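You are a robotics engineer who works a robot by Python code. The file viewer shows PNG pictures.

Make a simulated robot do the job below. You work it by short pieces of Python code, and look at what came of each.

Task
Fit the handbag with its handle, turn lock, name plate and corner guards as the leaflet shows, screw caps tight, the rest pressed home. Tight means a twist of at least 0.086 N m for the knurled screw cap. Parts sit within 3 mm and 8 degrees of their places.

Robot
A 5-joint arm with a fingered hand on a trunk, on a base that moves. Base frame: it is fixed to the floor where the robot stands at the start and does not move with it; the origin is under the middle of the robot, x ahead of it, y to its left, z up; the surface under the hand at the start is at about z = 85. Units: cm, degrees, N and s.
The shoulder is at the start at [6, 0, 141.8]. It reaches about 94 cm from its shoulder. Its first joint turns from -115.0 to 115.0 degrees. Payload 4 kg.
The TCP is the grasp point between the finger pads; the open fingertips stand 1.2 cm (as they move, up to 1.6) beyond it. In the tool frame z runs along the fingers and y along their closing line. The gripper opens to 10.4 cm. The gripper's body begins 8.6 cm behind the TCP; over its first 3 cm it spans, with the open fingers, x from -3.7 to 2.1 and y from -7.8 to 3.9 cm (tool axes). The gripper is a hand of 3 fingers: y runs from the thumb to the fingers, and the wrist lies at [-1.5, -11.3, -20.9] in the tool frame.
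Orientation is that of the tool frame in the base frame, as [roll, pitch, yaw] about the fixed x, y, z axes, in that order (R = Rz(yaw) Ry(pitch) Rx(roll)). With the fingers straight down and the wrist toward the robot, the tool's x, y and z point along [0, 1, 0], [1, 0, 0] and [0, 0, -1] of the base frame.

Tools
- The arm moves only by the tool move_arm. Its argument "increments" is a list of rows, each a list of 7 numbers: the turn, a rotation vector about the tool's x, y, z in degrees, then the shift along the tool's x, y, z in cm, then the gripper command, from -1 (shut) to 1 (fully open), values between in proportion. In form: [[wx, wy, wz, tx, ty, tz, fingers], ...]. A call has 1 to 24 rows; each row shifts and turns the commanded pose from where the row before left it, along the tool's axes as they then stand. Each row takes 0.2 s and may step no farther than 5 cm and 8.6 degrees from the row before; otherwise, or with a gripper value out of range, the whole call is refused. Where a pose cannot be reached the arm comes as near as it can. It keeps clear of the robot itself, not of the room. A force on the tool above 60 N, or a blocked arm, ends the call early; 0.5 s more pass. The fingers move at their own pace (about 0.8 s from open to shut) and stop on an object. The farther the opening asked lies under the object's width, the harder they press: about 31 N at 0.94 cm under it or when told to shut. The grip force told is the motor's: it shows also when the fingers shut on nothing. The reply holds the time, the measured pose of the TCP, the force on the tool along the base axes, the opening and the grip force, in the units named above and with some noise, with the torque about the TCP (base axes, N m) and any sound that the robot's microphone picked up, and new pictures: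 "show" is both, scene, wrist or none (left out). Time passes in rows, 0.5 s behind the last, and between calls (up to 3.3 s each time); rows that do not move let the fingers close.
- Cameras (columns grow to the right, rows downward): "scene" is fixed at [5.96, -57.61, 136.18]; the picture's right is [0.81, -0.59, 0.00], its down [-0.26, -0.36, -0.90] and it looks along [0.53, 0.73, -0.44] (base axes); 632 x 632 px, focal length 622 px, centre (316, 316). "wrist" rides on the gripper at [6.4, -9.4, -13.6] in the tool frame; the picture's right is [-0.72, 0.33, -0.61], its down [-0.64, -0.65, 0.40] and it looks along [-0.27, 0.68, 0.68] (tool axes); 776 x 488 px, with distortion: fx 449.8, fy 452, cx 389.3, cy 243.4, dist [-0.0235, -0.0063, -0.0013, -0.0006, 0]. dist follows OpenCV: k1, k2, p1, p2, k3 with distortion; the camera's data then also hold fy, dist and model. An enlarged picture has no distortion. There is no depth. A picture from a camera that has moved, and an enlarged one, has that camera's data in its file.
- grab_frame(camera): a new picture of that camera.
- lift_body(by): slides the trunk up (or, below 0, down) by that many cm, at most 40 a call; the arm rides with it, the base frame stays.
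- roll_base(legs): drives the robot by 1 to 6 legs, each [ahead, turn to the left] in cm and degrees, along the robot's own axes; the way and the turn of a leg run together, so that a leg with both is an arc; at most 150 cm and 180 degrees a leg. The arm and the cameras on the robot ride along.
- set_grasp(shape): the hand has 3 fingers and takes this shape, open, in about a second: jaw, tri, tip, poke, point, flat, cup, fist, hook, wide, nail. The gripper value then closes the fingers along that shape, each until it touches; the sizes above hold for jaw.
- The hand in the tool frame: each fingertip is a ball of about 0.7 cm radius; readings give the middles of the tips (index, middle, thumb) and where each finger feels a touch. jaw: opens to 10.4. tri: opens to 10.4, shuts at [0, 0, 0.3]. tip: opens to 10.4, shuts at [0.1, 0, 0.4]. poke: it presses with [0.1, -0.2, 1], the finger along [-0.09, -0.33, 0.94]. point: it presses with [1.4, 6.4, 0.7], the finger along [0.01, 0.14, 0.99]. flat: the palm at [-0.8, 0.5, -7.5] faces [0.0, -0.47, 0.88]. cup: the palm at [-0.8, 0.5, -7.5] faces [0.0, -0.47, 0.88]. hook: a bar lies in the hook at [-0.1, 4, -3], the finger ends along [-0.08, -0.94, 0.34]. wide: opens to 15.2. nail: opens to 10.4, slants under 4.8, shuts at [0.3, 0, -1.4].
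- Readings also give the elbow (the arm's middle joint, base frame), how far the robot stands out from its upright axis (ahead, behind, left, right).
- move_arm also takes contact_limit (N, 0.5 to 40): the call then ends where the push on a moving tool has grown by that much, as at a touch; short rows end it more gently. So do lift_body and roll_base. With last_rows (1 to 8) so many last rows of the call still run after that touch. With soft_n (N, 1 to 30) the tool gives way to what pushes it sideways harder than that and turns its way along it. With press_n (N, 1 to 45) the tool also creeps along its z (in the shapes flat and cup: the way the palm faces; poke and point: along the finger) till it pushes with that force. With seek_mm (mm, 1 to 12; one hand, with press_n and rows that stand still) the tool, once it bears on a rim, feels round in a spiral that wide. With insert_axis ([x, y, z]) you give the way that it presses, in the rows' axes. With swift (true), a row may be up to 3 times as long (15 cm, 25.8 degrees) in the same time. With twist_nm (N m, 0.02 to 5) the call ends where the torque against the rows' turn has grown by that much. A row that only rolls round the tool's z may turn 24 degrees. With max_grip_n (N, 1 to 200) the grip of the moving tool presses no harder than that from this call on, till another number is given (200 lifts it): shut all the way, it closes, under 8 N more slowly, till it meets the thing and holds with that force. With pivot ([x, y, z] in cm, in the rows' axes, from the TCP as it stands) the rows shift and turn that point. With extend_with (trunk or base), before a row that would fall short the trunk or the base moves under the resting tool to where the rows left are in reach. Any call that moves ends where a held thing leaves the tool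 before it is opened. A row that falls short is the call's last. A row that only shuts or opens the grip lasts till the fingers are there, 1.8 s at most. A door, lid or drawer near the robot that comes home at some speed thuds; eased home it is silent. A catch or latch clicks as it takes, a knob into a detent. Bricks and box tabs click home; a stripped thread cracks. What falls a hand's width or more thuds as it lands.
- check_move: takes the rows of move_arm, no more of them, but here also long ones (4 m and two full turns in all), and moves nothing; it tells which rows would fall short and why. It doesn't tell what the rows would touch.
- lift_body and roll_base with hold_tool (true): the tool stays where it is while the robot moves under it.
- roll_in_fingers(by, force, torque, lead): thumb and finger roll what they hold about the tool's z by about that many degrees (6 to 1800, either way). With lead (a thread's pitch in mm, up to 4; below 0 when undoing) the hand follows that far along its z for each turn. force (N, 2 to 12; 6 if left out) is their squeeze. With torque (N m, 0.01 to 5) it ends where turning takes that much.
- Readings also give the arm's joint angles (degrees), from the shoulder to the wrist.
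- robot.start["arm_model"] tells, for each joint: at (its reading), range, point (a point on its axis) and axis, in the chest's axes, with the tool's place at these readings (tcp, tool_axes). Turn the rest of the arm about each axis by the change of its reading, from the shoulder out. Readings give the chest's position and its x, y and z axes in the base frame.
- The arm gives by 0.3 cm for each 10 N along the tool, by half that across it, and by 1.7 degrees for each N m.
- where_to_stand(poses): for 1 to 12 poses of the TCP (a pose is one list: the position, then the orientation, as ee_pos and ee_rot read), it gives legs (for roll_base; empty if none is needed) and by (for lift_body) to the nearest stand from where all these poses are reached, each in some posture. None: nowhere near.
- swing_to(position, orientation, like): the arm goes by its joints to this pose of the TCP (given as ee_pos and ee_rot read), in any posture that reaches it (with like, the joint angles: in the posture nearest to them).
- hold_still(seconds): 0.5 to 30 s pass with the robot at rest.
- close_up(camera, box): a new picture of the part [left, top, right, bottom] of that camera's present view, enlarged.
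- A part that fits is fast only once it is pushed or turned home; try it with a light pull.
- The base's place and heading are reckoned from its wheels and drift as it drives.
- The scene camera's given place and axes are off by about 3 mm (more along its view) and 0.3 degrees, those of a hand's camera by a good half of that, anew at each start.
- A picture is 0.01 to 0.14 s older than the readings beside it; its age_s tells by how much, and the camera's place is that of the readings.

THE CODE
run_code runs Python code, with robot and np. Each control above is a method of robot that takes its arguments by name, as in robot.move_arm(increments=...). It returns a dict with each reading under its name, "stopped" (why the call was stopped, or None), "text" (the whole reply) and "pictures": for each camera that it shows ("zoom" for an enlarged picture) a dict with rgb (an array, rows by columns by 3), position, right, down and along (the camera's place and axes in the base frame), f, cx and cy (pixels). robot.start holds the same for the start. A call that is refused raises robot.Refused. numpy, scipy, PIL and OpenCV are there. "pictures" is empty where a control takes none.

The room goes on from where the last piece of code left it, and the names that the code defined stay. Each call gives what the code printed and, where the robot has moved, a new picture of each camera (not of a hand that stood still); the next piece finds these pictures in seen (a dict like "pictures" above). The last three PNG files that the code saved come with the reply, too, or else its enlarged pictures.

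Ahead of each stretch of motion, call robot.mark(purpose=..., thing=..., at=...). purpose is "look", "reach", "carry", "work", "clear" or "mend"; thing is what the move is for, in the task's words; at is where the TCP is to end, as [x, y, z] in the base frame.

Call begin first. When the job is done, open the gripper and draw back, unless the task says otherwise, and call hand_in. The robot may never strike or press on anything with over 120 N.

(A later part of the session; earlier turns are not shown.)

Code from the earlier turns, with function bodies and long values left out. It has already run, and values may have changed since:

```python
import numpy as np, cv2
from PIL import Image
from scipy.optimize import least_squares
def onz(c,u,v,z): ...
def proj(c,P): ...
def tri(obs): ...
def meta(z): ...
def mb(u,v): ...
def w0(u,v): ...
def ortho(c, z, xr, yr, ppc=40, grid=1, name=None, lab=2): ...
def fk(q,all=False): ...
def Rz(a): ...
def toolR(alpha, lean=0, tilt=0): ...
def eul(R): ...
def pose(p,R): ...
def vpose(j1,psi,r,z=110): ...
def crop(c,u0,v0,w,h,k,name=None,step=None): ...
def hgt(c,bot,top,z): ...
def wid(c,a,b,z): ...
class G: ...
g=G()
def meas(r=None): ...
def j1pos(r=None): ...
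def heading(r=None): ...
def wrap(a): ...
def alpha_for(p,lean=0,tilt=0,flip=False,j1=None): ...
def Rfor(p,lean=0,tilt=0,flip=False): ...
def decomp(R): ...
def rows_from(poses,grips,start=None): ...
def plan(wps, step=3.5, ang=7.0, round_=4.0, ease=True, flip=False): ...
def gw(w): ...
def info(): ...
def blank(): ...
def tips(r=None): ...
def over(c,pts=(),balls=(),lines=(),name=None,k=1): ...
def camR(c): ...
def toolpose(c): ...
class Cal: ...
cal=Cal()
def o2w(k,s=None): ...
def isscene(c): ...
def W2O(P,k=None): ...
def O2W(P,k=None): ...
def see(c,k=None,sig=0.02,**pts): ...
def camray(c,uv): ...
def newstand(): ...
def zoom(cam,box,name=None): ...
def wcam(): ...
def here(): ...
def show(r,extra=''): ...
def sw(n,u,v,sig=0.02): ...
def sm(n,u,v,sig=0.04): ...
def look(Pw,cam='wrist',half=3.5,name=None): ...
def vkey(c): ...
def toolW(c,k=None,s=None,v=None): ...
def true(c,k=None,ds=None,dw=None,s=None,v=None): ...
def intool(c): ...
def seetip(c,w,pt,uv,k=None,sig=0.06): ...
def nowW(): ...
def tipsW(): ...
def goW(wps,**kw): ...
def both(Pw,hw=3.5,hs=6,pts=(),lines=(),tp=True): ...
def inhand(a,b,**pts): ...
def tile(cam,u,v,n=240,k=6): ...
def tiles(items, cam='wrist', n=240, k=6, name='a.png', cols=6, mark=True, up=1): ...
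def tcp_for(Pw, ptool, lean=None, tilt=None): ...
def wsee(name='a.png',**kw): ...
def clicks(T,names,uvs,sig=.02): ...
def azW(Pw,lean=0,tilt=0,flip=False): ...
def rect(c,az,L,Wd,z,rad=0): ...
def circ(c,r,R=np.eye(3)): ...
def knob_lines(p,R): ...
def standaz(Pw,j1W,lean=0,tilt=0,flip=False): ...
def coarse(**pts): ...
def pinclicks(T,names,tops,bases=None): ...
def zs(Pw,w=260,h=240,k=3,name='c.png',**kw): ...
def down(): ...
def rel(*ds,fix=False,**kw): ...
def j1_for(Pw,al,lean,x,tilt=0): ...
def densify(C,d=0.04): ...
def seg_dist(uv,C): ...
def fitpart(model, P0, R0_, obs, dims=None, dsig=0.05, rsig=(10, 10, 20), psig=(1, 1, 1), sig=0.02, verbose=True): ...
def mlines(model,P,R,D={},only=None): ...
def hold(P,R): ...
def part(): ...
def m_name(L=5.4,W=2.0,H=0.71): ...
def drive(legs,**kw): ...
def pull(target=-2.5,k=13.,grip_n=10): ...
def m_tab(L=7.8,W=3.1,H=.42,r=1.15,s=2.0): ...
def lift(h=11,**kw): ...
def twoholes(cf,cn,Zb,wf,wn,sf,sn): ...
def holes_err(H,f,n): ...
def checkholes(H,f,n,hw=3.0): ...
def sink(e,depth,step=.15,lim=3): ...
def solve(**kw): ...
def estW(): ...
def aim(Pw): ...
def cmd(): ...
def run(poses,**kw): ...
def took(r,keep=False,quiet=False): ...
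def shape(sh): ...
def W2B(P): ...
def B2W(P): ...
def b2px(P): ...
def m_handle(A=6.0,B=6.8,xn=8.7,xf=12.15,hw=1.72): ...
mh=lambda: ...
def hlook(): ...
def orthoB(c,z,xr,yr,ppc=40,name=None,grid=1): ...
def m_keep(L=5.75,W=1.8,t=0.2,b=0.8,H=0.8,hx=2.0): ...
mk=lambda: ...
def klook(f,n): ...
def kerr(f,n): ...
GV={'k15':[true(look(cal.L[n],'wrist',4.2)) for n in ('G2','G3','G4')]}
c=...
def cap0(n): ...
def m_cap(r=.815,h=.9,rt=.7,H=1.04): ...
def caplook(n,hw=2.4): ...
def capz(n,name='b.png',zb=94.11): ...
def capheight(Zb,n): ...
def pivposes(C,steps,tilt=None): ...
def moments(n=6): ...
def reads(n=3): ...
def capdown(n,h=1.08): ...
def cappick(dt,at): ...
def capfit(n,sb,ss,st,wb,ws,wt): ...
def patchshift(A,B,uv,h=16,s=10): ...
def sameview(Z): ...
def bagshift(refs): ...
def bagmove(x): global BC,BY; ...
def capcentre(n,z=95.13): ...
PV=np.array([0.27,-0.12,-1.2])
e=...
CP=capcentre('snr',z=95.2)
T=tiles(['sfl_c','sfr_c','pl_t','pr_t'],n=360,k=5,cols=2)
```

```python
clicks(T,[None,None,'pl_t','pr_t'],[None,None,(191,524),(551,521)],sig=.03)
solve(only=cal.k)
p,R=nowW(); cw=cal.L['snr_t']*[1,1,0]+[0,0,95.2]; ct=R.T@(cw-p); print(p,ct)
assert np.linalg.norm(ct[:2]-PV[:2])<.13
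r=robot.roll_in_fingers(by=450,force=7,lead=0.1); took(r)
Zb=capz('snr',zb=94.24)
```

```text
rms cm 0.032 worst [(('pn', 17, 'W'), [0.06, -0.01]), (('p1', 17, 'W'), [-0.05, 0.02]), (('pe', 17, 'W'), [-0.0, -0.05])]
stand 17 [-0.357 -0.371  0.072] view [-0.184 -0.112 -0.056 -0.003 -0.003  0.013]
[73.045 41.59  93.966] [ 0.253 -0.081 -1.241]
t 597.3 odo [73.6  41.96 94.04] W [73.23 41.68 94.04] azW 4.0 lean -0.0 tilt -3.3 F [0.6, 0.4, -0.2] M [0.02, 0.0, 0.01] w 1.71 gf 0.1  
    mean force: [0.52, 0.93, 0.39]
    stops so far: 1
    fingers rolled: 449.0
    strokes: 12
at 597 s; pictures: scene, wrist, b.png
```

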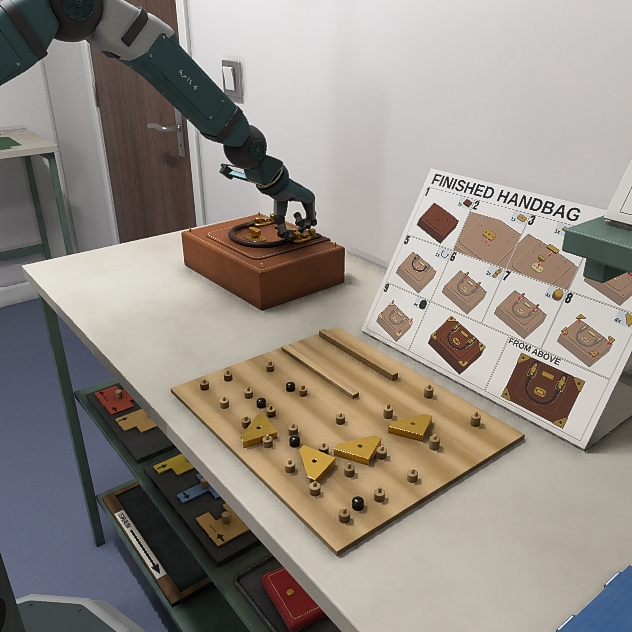

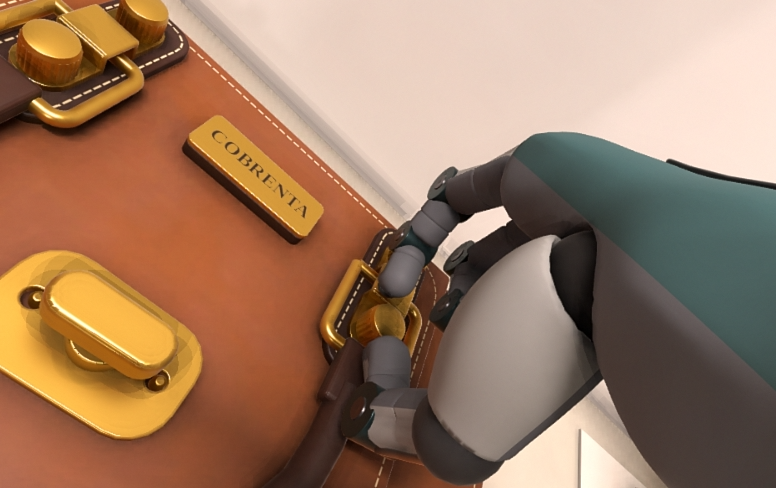

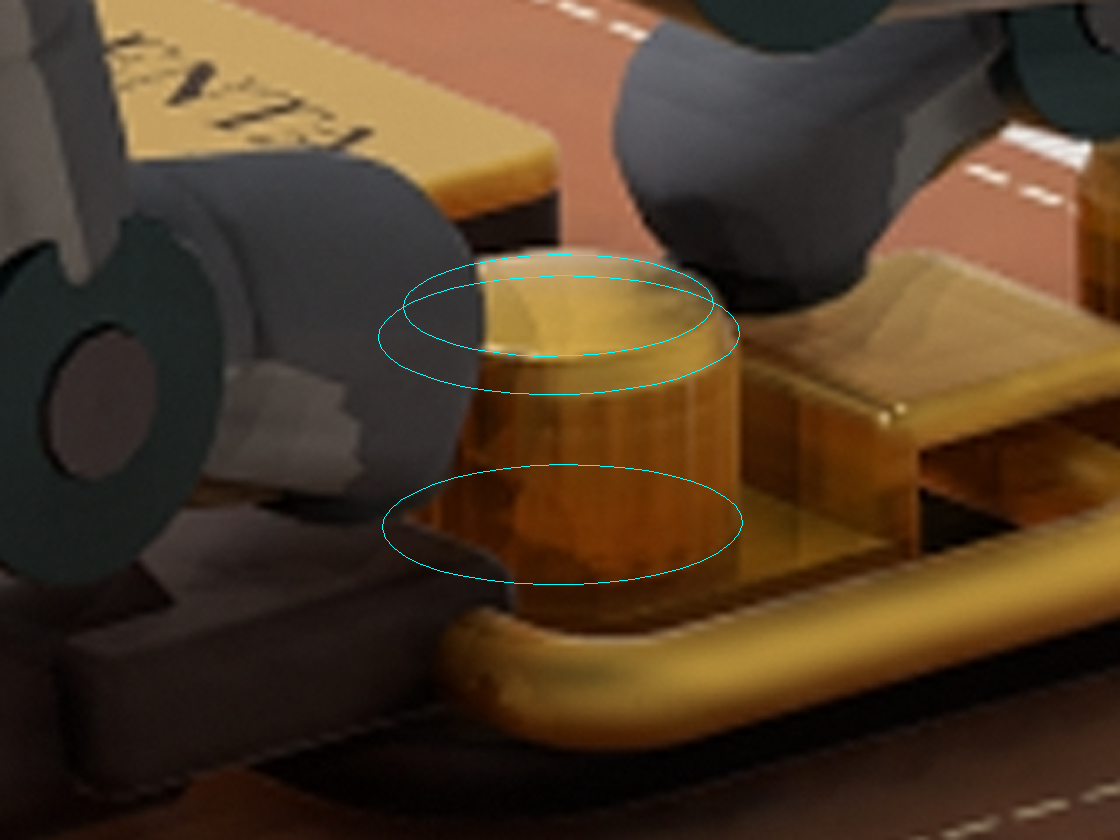

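```python
r=robot.roll_in_fingers(by=500,force=8,lead=0.3); took(r)
Zb=capz('snr',zb=94.11)
T=tiles(['snl_c','pl_t','pr_t'],n=360,k=5,cols=3)
```

```text
t 629.0 odo [73.61 41.92 93.97] W [73.24 41.65 93.97] azW 4.0 lean -0.0 tilt -3.3 F [0.3, 0.4, 3.2] M [0.0, 0.04, 0.01] w 1.11 gf 4.9 STOP: the wrist has no room to roll 
    mean force: [-0.19, 0.1, 3.94]
    touch: [[0.17, 0.72, -1.07], -, [0.13, -0.8, -1.01]]
    stops so far: 1
    fingers rolled: 444.0
    strokes: 12
    stopped: the wrist has no room to roll
at 629 s; pictures: scene, wrist, b.png, a.png
```

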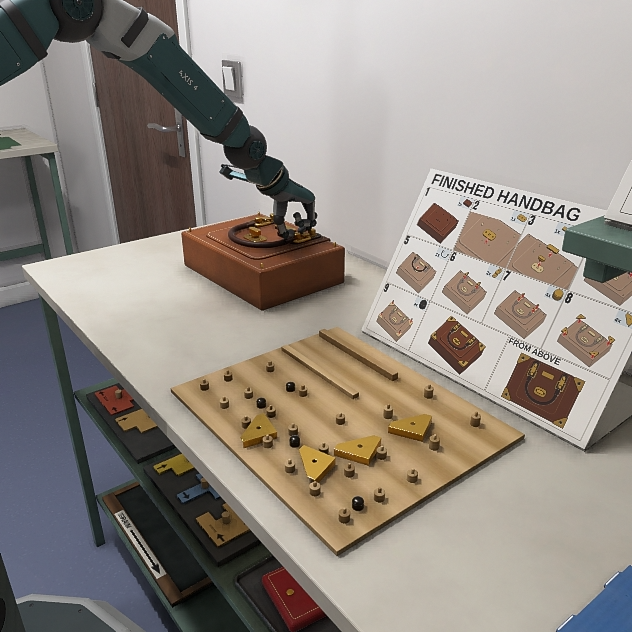

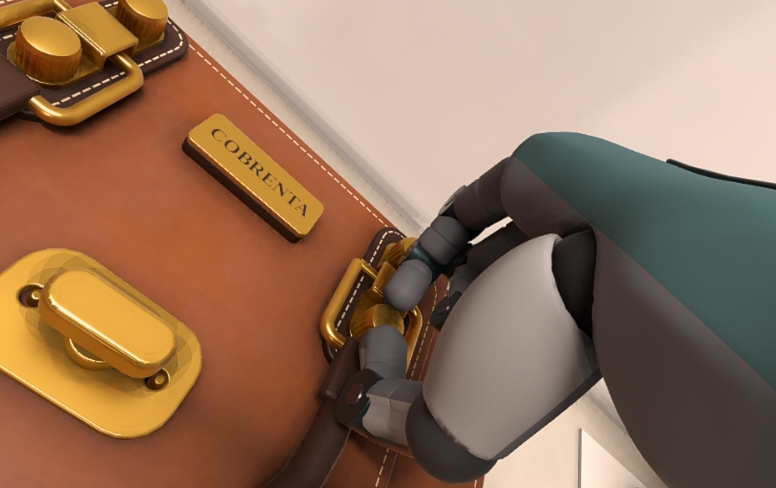

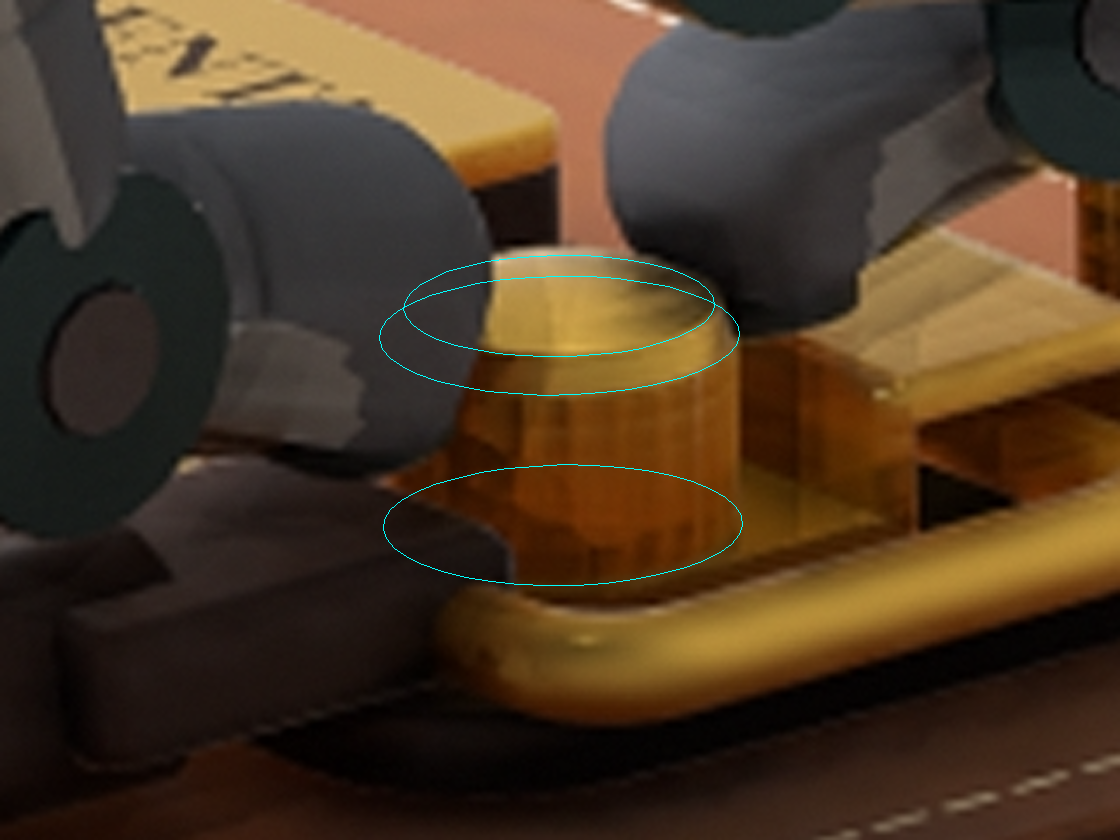

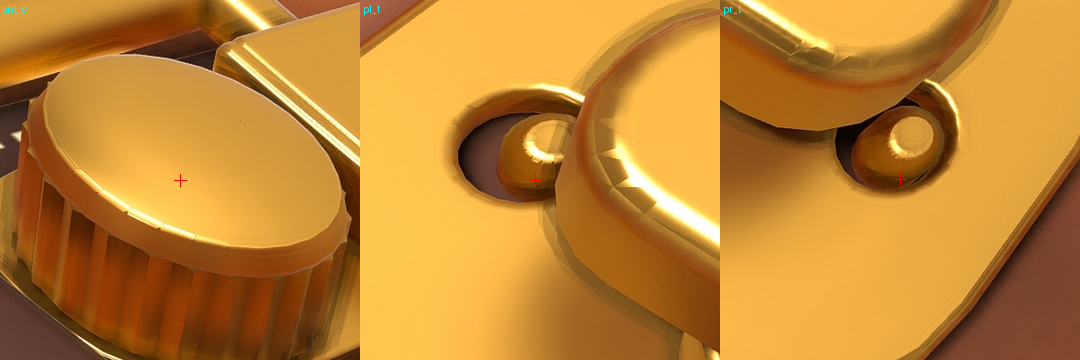

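```python
clicks(T,['snl_c','pl_t','pr_t'],[(190,152),(550,137),(912,135)],sig=.03)
solve(only=cal.k)
CP=capcentre('snr',z=95.15); print(CP, pivposes(CP,[(0,0)])[0][0], here()[0])
assert np.linalg.norm(pivposes(CP,[(0,0)])[0][0]-here()[0])<.25
r=run(pivposes(CP,[(0,0)]*3),grip=-1,max_grip_n=21)
print(r['grasp_force'],r['fingertips'],r.get('touch'))
M=reads(2)
Zb=capz('snr')
```

```text
rms cm 0.031 worst [(('pn', 17, 'W'), [0.06, -0.01]), (('p1', 17, 'W'), [-0.05, 0.02]), (('pe', 17, 'W'), [-0.0, -0.05])]
stand 17 [-0.372 -0.385  0.076] view [-0.163 -0.11  -0.054  0.002 -0.004 -0.002]
cap axis in tool [ 0.318 -0.09  -1.237] TCP [73.059 41.527 93.92 ]
[73.426 42.231 95.204] [73.628 41.975 94.012] [73.609 41.924 93.974]
t 630.0 odo [73.64 41.97 94.02] W [73.25 41.68 94.02] azW 4.0 lean 0.0 tilt -3.3 F [-1.8, -1.4, 1.2] M [0.0, 0.0, -0.01] w 1.01 gf 10.8  
    mean force: [-0.84, -1.29, 1.53]
    touch: [[0.08, 0.69, -1.05], -, [-0.02, -0.9, -0.89]]
    stops so far: 1
10.8 [[0.36, 1.27, -1.38], [-0.81, -0.46, -5.15], [0.16, -1.41, -1.48]] [[0.08, 0.69, -1.05], None, [-0.02, -0.9, -0.89]]
   Mz [-0.01, -0.12] M [ 0.015  0.01  -0.065] F [-0.775 -2.855  1.845] gf 19.3 tips [0.51, 1.11, -1.23] [0.31, -1.44, -1.55] touch [[0.51, 0.72, -0.81], None, [0.13, -0.86, -0.76]]
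at 631 s; pictures: scene, wrist, b.png
```

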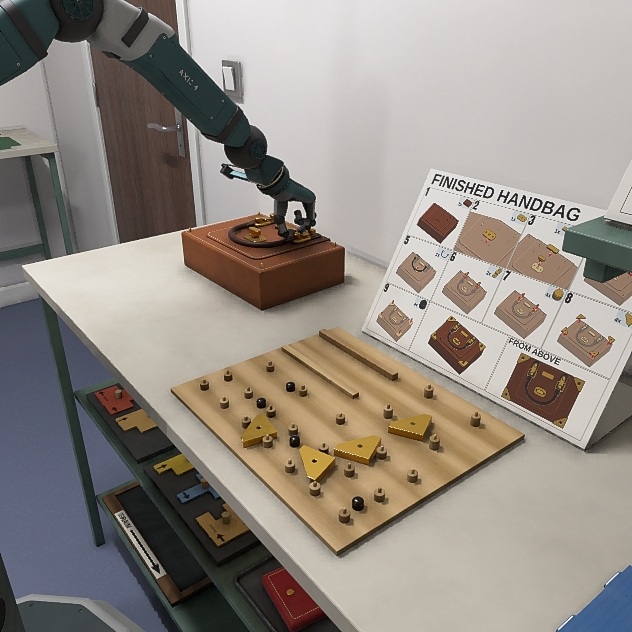

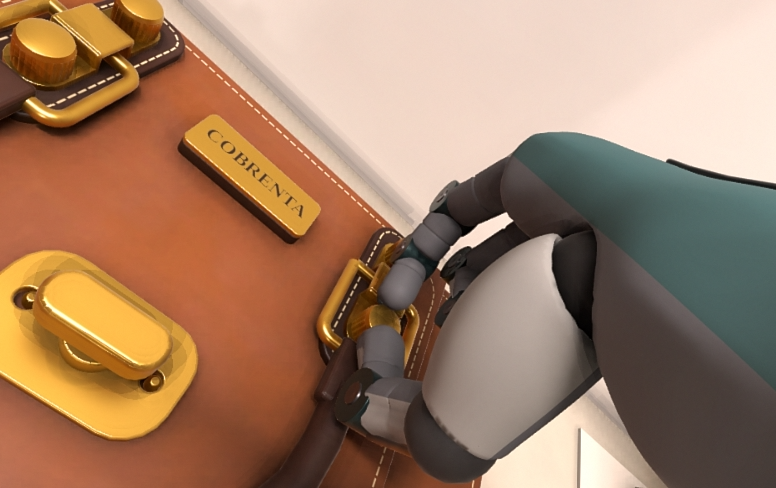

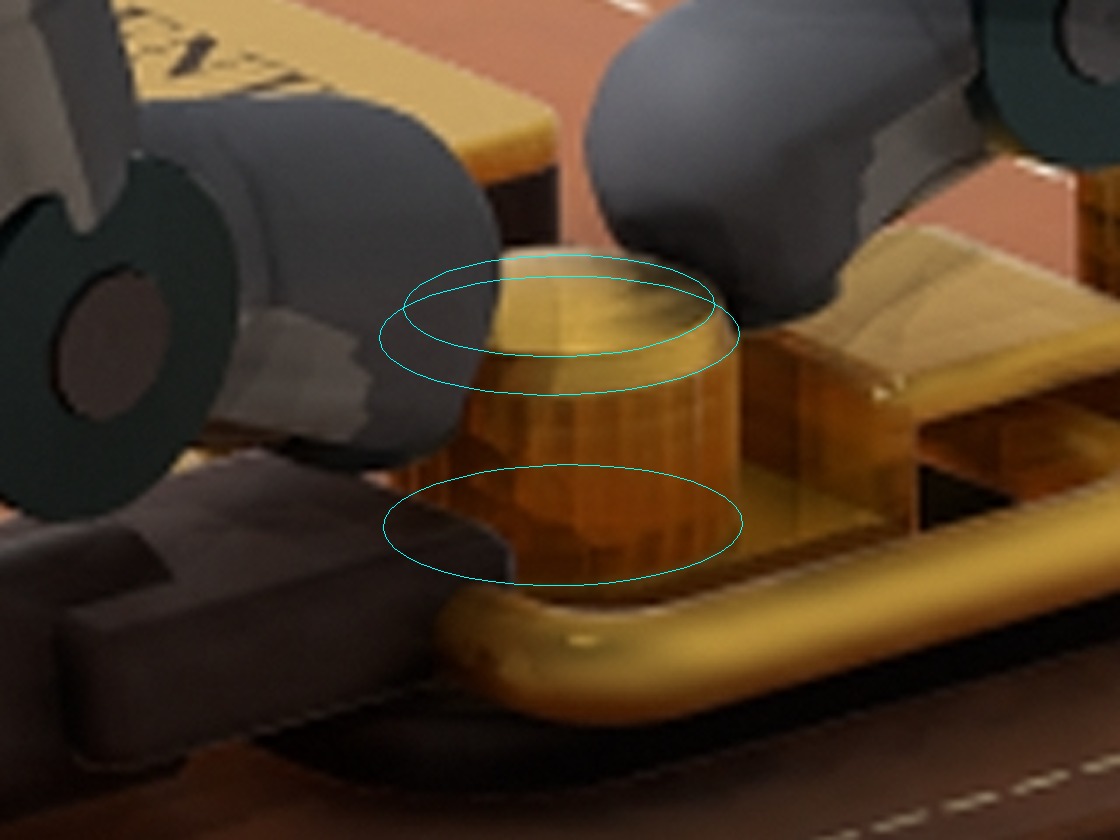

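```python
CP=CP+[-0.02,-0.05,-.03]
r=run(pivposes(CP,[(2,0),(4,0),(6,0),(8,0),(10,0),(12,0)]),grip=-1,max_grip_n=22)
M=reads(5)
Zb=capz('snr')
```

```text
t 632.6 odo [73.52 42.09 94.06] W [73.13 41.8  94.06] azW -11.2 lean 12.2 tilt -3.2 F [-0.1, -2.8, 2.9] M [-0.05, -0.03, 0.11] w 0.89 gf 22.3  
    touch: [[0.2, 0.76, -0.83], -, [0.21, -0.74, -0.91]]
    stops so far: 1
   Mz [0.08, 0.14, 0.14, 0.14, 0.11] M [-0.002  0.012  0.122] F [ 0.276 -1.338  2.814] gf 22.4 tips [0.24, 1.28, -1.26] [0.05, -1.43, -1.52] touch [[-0.06, 0.77, -0.8], None, [-0.19, -0.82, -0.77]]
at 635 s; pictures: scene, wrist, b.png
```

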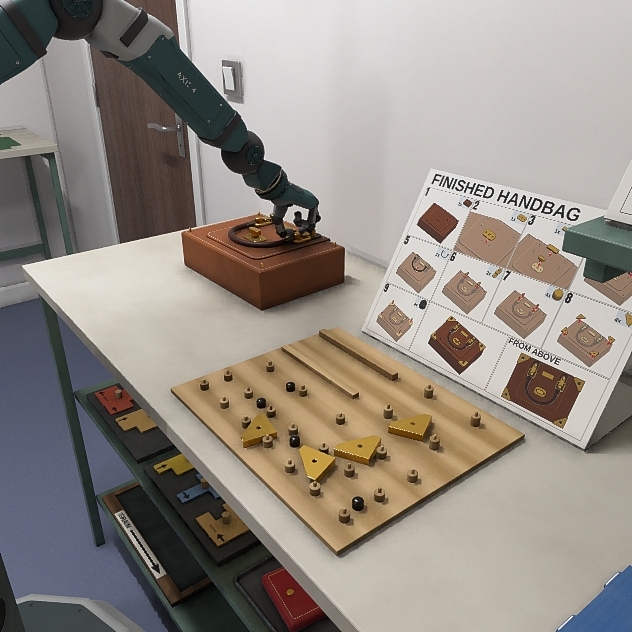

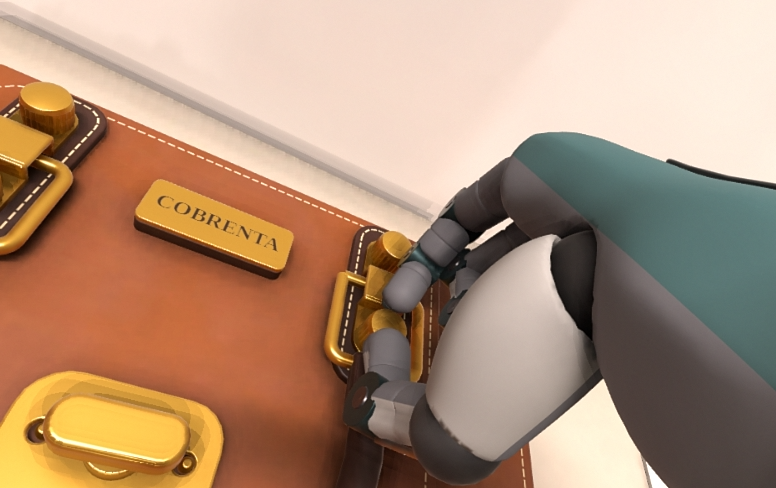

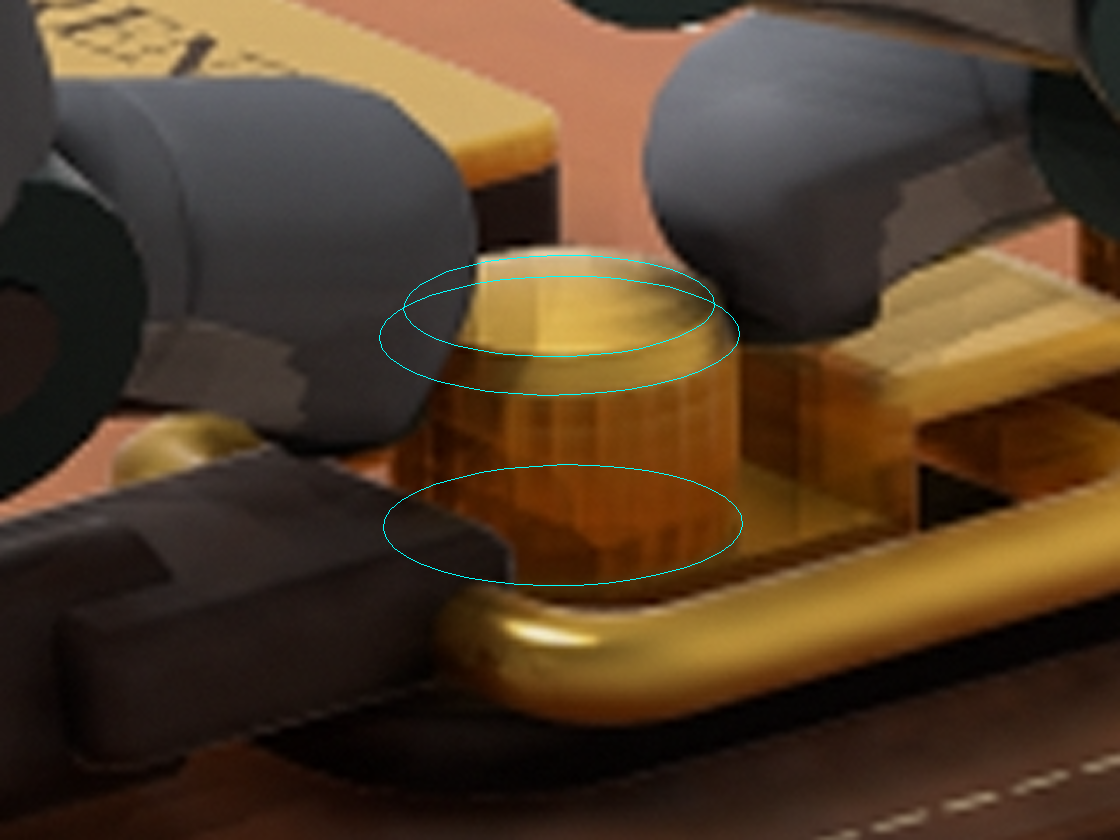

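```python
GS={}
I=Image.new('RGB',(1400,1400))
for i,n in enumerate(['G1','G2','G3','G4']):
    Z=look(cal.L[n]-[0,0,.4],'scene',6.3); Z=crop(Z,116,116,400,400,1.75); GS[n]=Z
    I.paste(Image.fromarray(np.asarray(Z['rgb']).astype(np.uint8)),((i%2)*700,(i//2)*700))
I.save('a.png')
Z=zoom('scene',[545,300,632,387],'b.png')
Z=zoom('scene',[490,335,595,440],'c.png')
print(type(GV['k15']), GV['k15'].keys() if hasattr(GV['k15'],'keys') else len(GV['k15']))
```

```text
<class 'list'> 3
at 635 s; pictures: a.png, b.png, c.png
```

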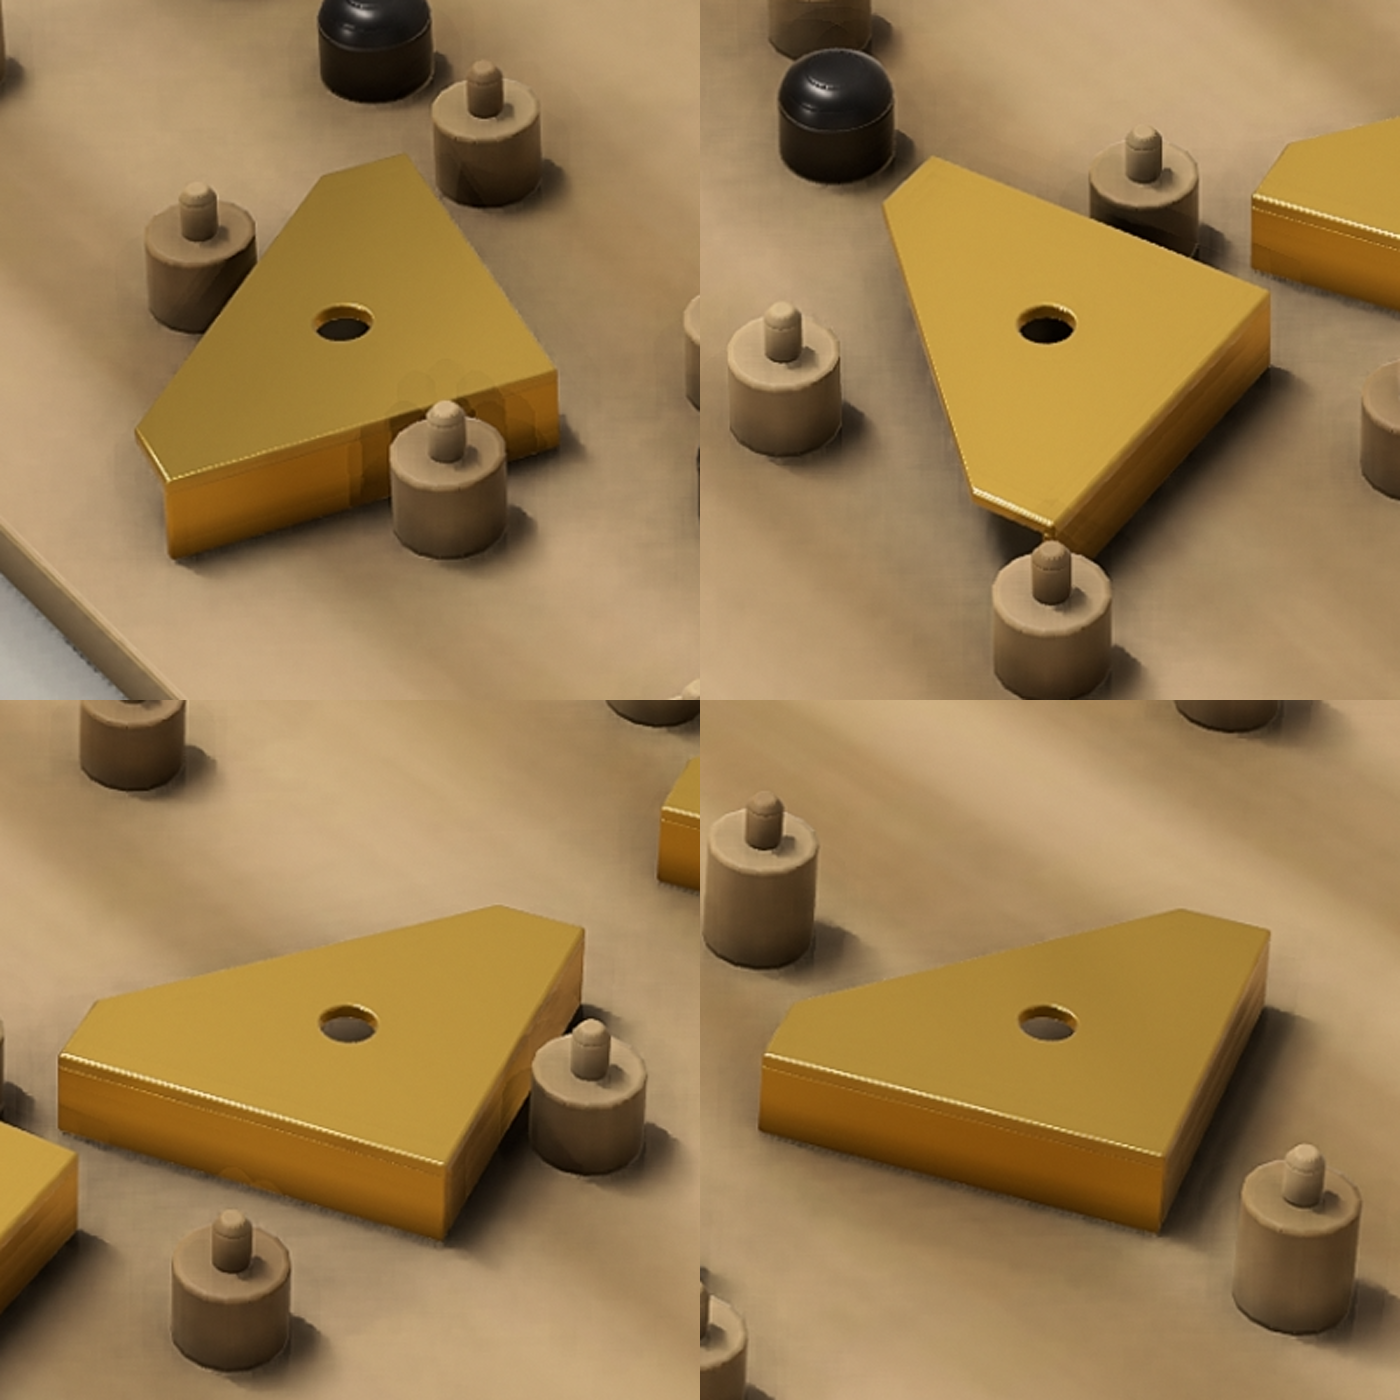

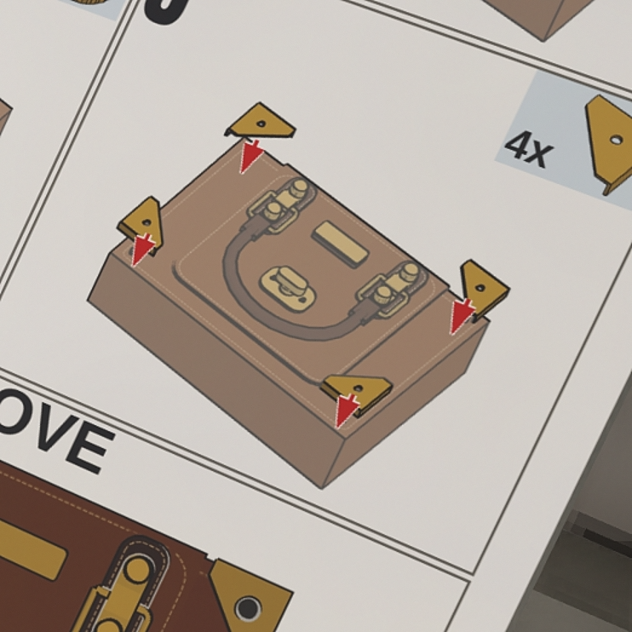

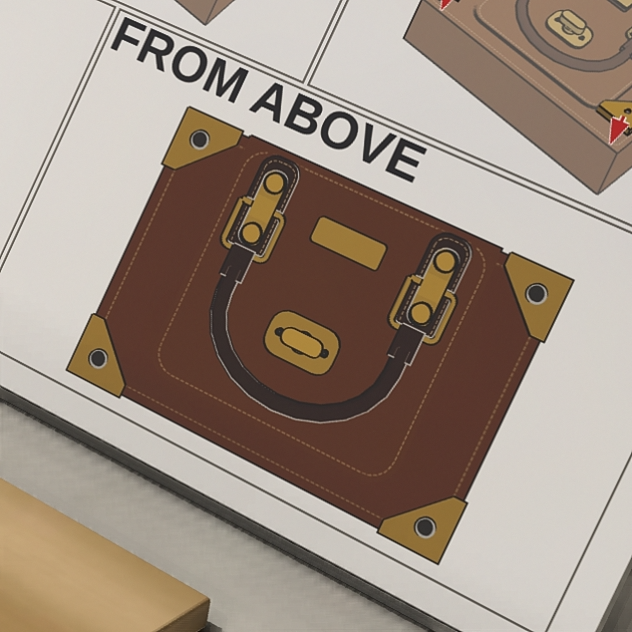

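```python
def gpts(L,c,h,H):
    return dict(C=[h,h,0],Cb=[h,h,-H],A1=[h-L,h,0],A2=[h-L,h-c,0],A1b=[h-L,h,-H],B1=[h,h-L,0],B2=[h-c,h-L,0],B1b=[h,h-L,-H],O=[0,0,0])
GO={'G1':dict(C=(556,369),Cb=(559,447),A1=(405,154),A2=(324,175),B1=(168,484),B2=(136,432),B1b=(173,558),O=(346,322)),
    'G2':dict(C=(1270,291),Cb=(1271,368),A1=(934,156),A2=(884,203),B1=(1054,528),B2=(973,489),O=(1047,323)),
    'G3':dict(C=(444,1165),Cb=(443,1241),A1=(584,928),A2=(499,905),A1b=(582,1003),B1=(59,1054),B2=(98,1001),B1b=(59,1130),O=(349,1023)),
    'G4':dict(C=(1163,1157),Cb=(1159,1233),A1=(1270,931),A2=(1181,908),A1b=(1265,1005),B1=(763,1053),B2=(796,1001),B1b=(759,1128),O=(1048,1023))}
GN=['G1','G2','G3','G4']
def f(x):
    out=[]; m=gpts(*x[:4])
    for i,n in enumerate(GN):
        P=np.array([x[4+3*i],x[5+3*i],85.93+x[3]]); R=Rz(x[6+3*i]-45); c=true(GS[n])
        for k,uv in GO[n].items():
            out+=list(proj(c,P+R@np.array(m[k]))-(np.array(uv)-[(i%2)*700,(i//2)*700]))
    return np.array(out)
x0=[4.5,1,1.85,1.04]
for n,d in zip(GN,[-57,-24,-108,-106]): x0+=[cal.L[n][0],cal.L[n][1],d]
s=least_squares(f,x0); print(s.x.round(3),np.sqrt(np.mean(s.fun**2)),np.abs(s.fun).max())
GD={n:s.x[6+3*i] for i,n in enumerate(GN)}; GP={n:np.array([s.x[4+3*i],s.x[5+3*i],85.93+s.x[3]]) for i,n in enumerate(GN)}; GDIM=s.x[:4]
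print(GD,GP)
# hole diameter
c=true(GS['G3']); print(np.linalg.norm(onz(c,(319,323),86.97)-onz(c,(379,323),86.97)))
I=Image.new('RGB',(1552,976))
for i,Z in enumerate(GV['k15']): I.paste(Image.fromarray(np.asarray(Z['rgb']).astype(np.uint8)),((i%2)*776,(i//2)*488))
I.save('a.png')
I=Image.new('RGB',(1400,1400))
for i,n in enumerate(['cnl','cfl','cnr','cfr']):
    Z=look(cal.L[n+'_b'],'scene',6.3); Z=crop(Z,116,116,400,400,1.75)
    I.paste(Image.fromarray(np.asarray(Z['rgb']).astype(np.uint8)),((i%2)*700,(i//2)*700))
I.save('b.png')
```

```text
[   4.626    1.052    1.849    1.067   38.48     0.507  -55.237   40.524   -9.17   -23.473   46.778  -10.23  -105.725   55.381  -10.761 -105.136] 1.1962977349530095 2.730687128604359
{'G1': np.float64(-55.23711937134196), 'G2': np.float64(-23.47257165413407), 'G3': np.float64(-105.72460946216103), 'G4': np.float64(-105.13567248214687)} {'G1': array([38.48 ,  0.507, 86.997]), 'G2': array([40.524, -9.17 , 86.997]), 'G3': array([ 46.778, -10.23 ,  86.997]), 'G4': array([ 55.381, -10.761,  86.997])}
Traceback (most recent call last):
  File "code238", line 21, in <module>
    c=true(GS['G3']); print(np.linalg.norm(onz(c,(319,323),86.97)-onz(c,(379,323),86.97)))
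                                           ~~~^^^^^^^^^^^^^^^^^^^
TypeError: onz() missing 1 required positional argument: 'z'
at 635 s; pictures: none, as the robot has not moved
```

```python
c=true(GS['G3']); print(np.linalg.norm(onz(c,319,323,86.99)-onz(c,379,323,86.99)))
I=Image.new('RGB',(1552,976))
for i,Z in enumerate(GV['k15']): I.paste(Image.fromarray(np.asarray(Z['rgb']).astype(np.uint8)),((i%2)*776,(i//2)*488))
I.save('a.png')
I=Image.new('RGB',(1400,1400)); CS={}
for i,n in enumerate(['cnl','cfl','cnr','cfr']):
    Z=look(cal.L[n+'_b'],'scene',6.3); Z=crop(Z,116,116,400,400,1.75); CS[n]=Z
    L=[np.array([B2W(np.array([x,y,0])) for x,y in [(-10.5,-15),(10.5,-15),(10.5,15),(-10.5,15),(-10.5,-15)]])]
    L[0][:,2]=93.2
    I.paste(over(true(Z),lines=L,pts=[cal.L[n+'_t'],cal.L[n+'_b']]),((i%2)*700,(i//2)*700))
I.save('b.png'); print(L)
```

```text
0.6818264506417059
[array([[58.584, 32.765, 93.2  ],
       [79.549, 33.985, 93.2  ],
       [77.806, 63.934, 93.2  ],
       [56.842, 62.714, 93.2  ],
       [58.584, 32.765, 93.2  ]])]
at 635 s; pictures: a.png, b.png
```

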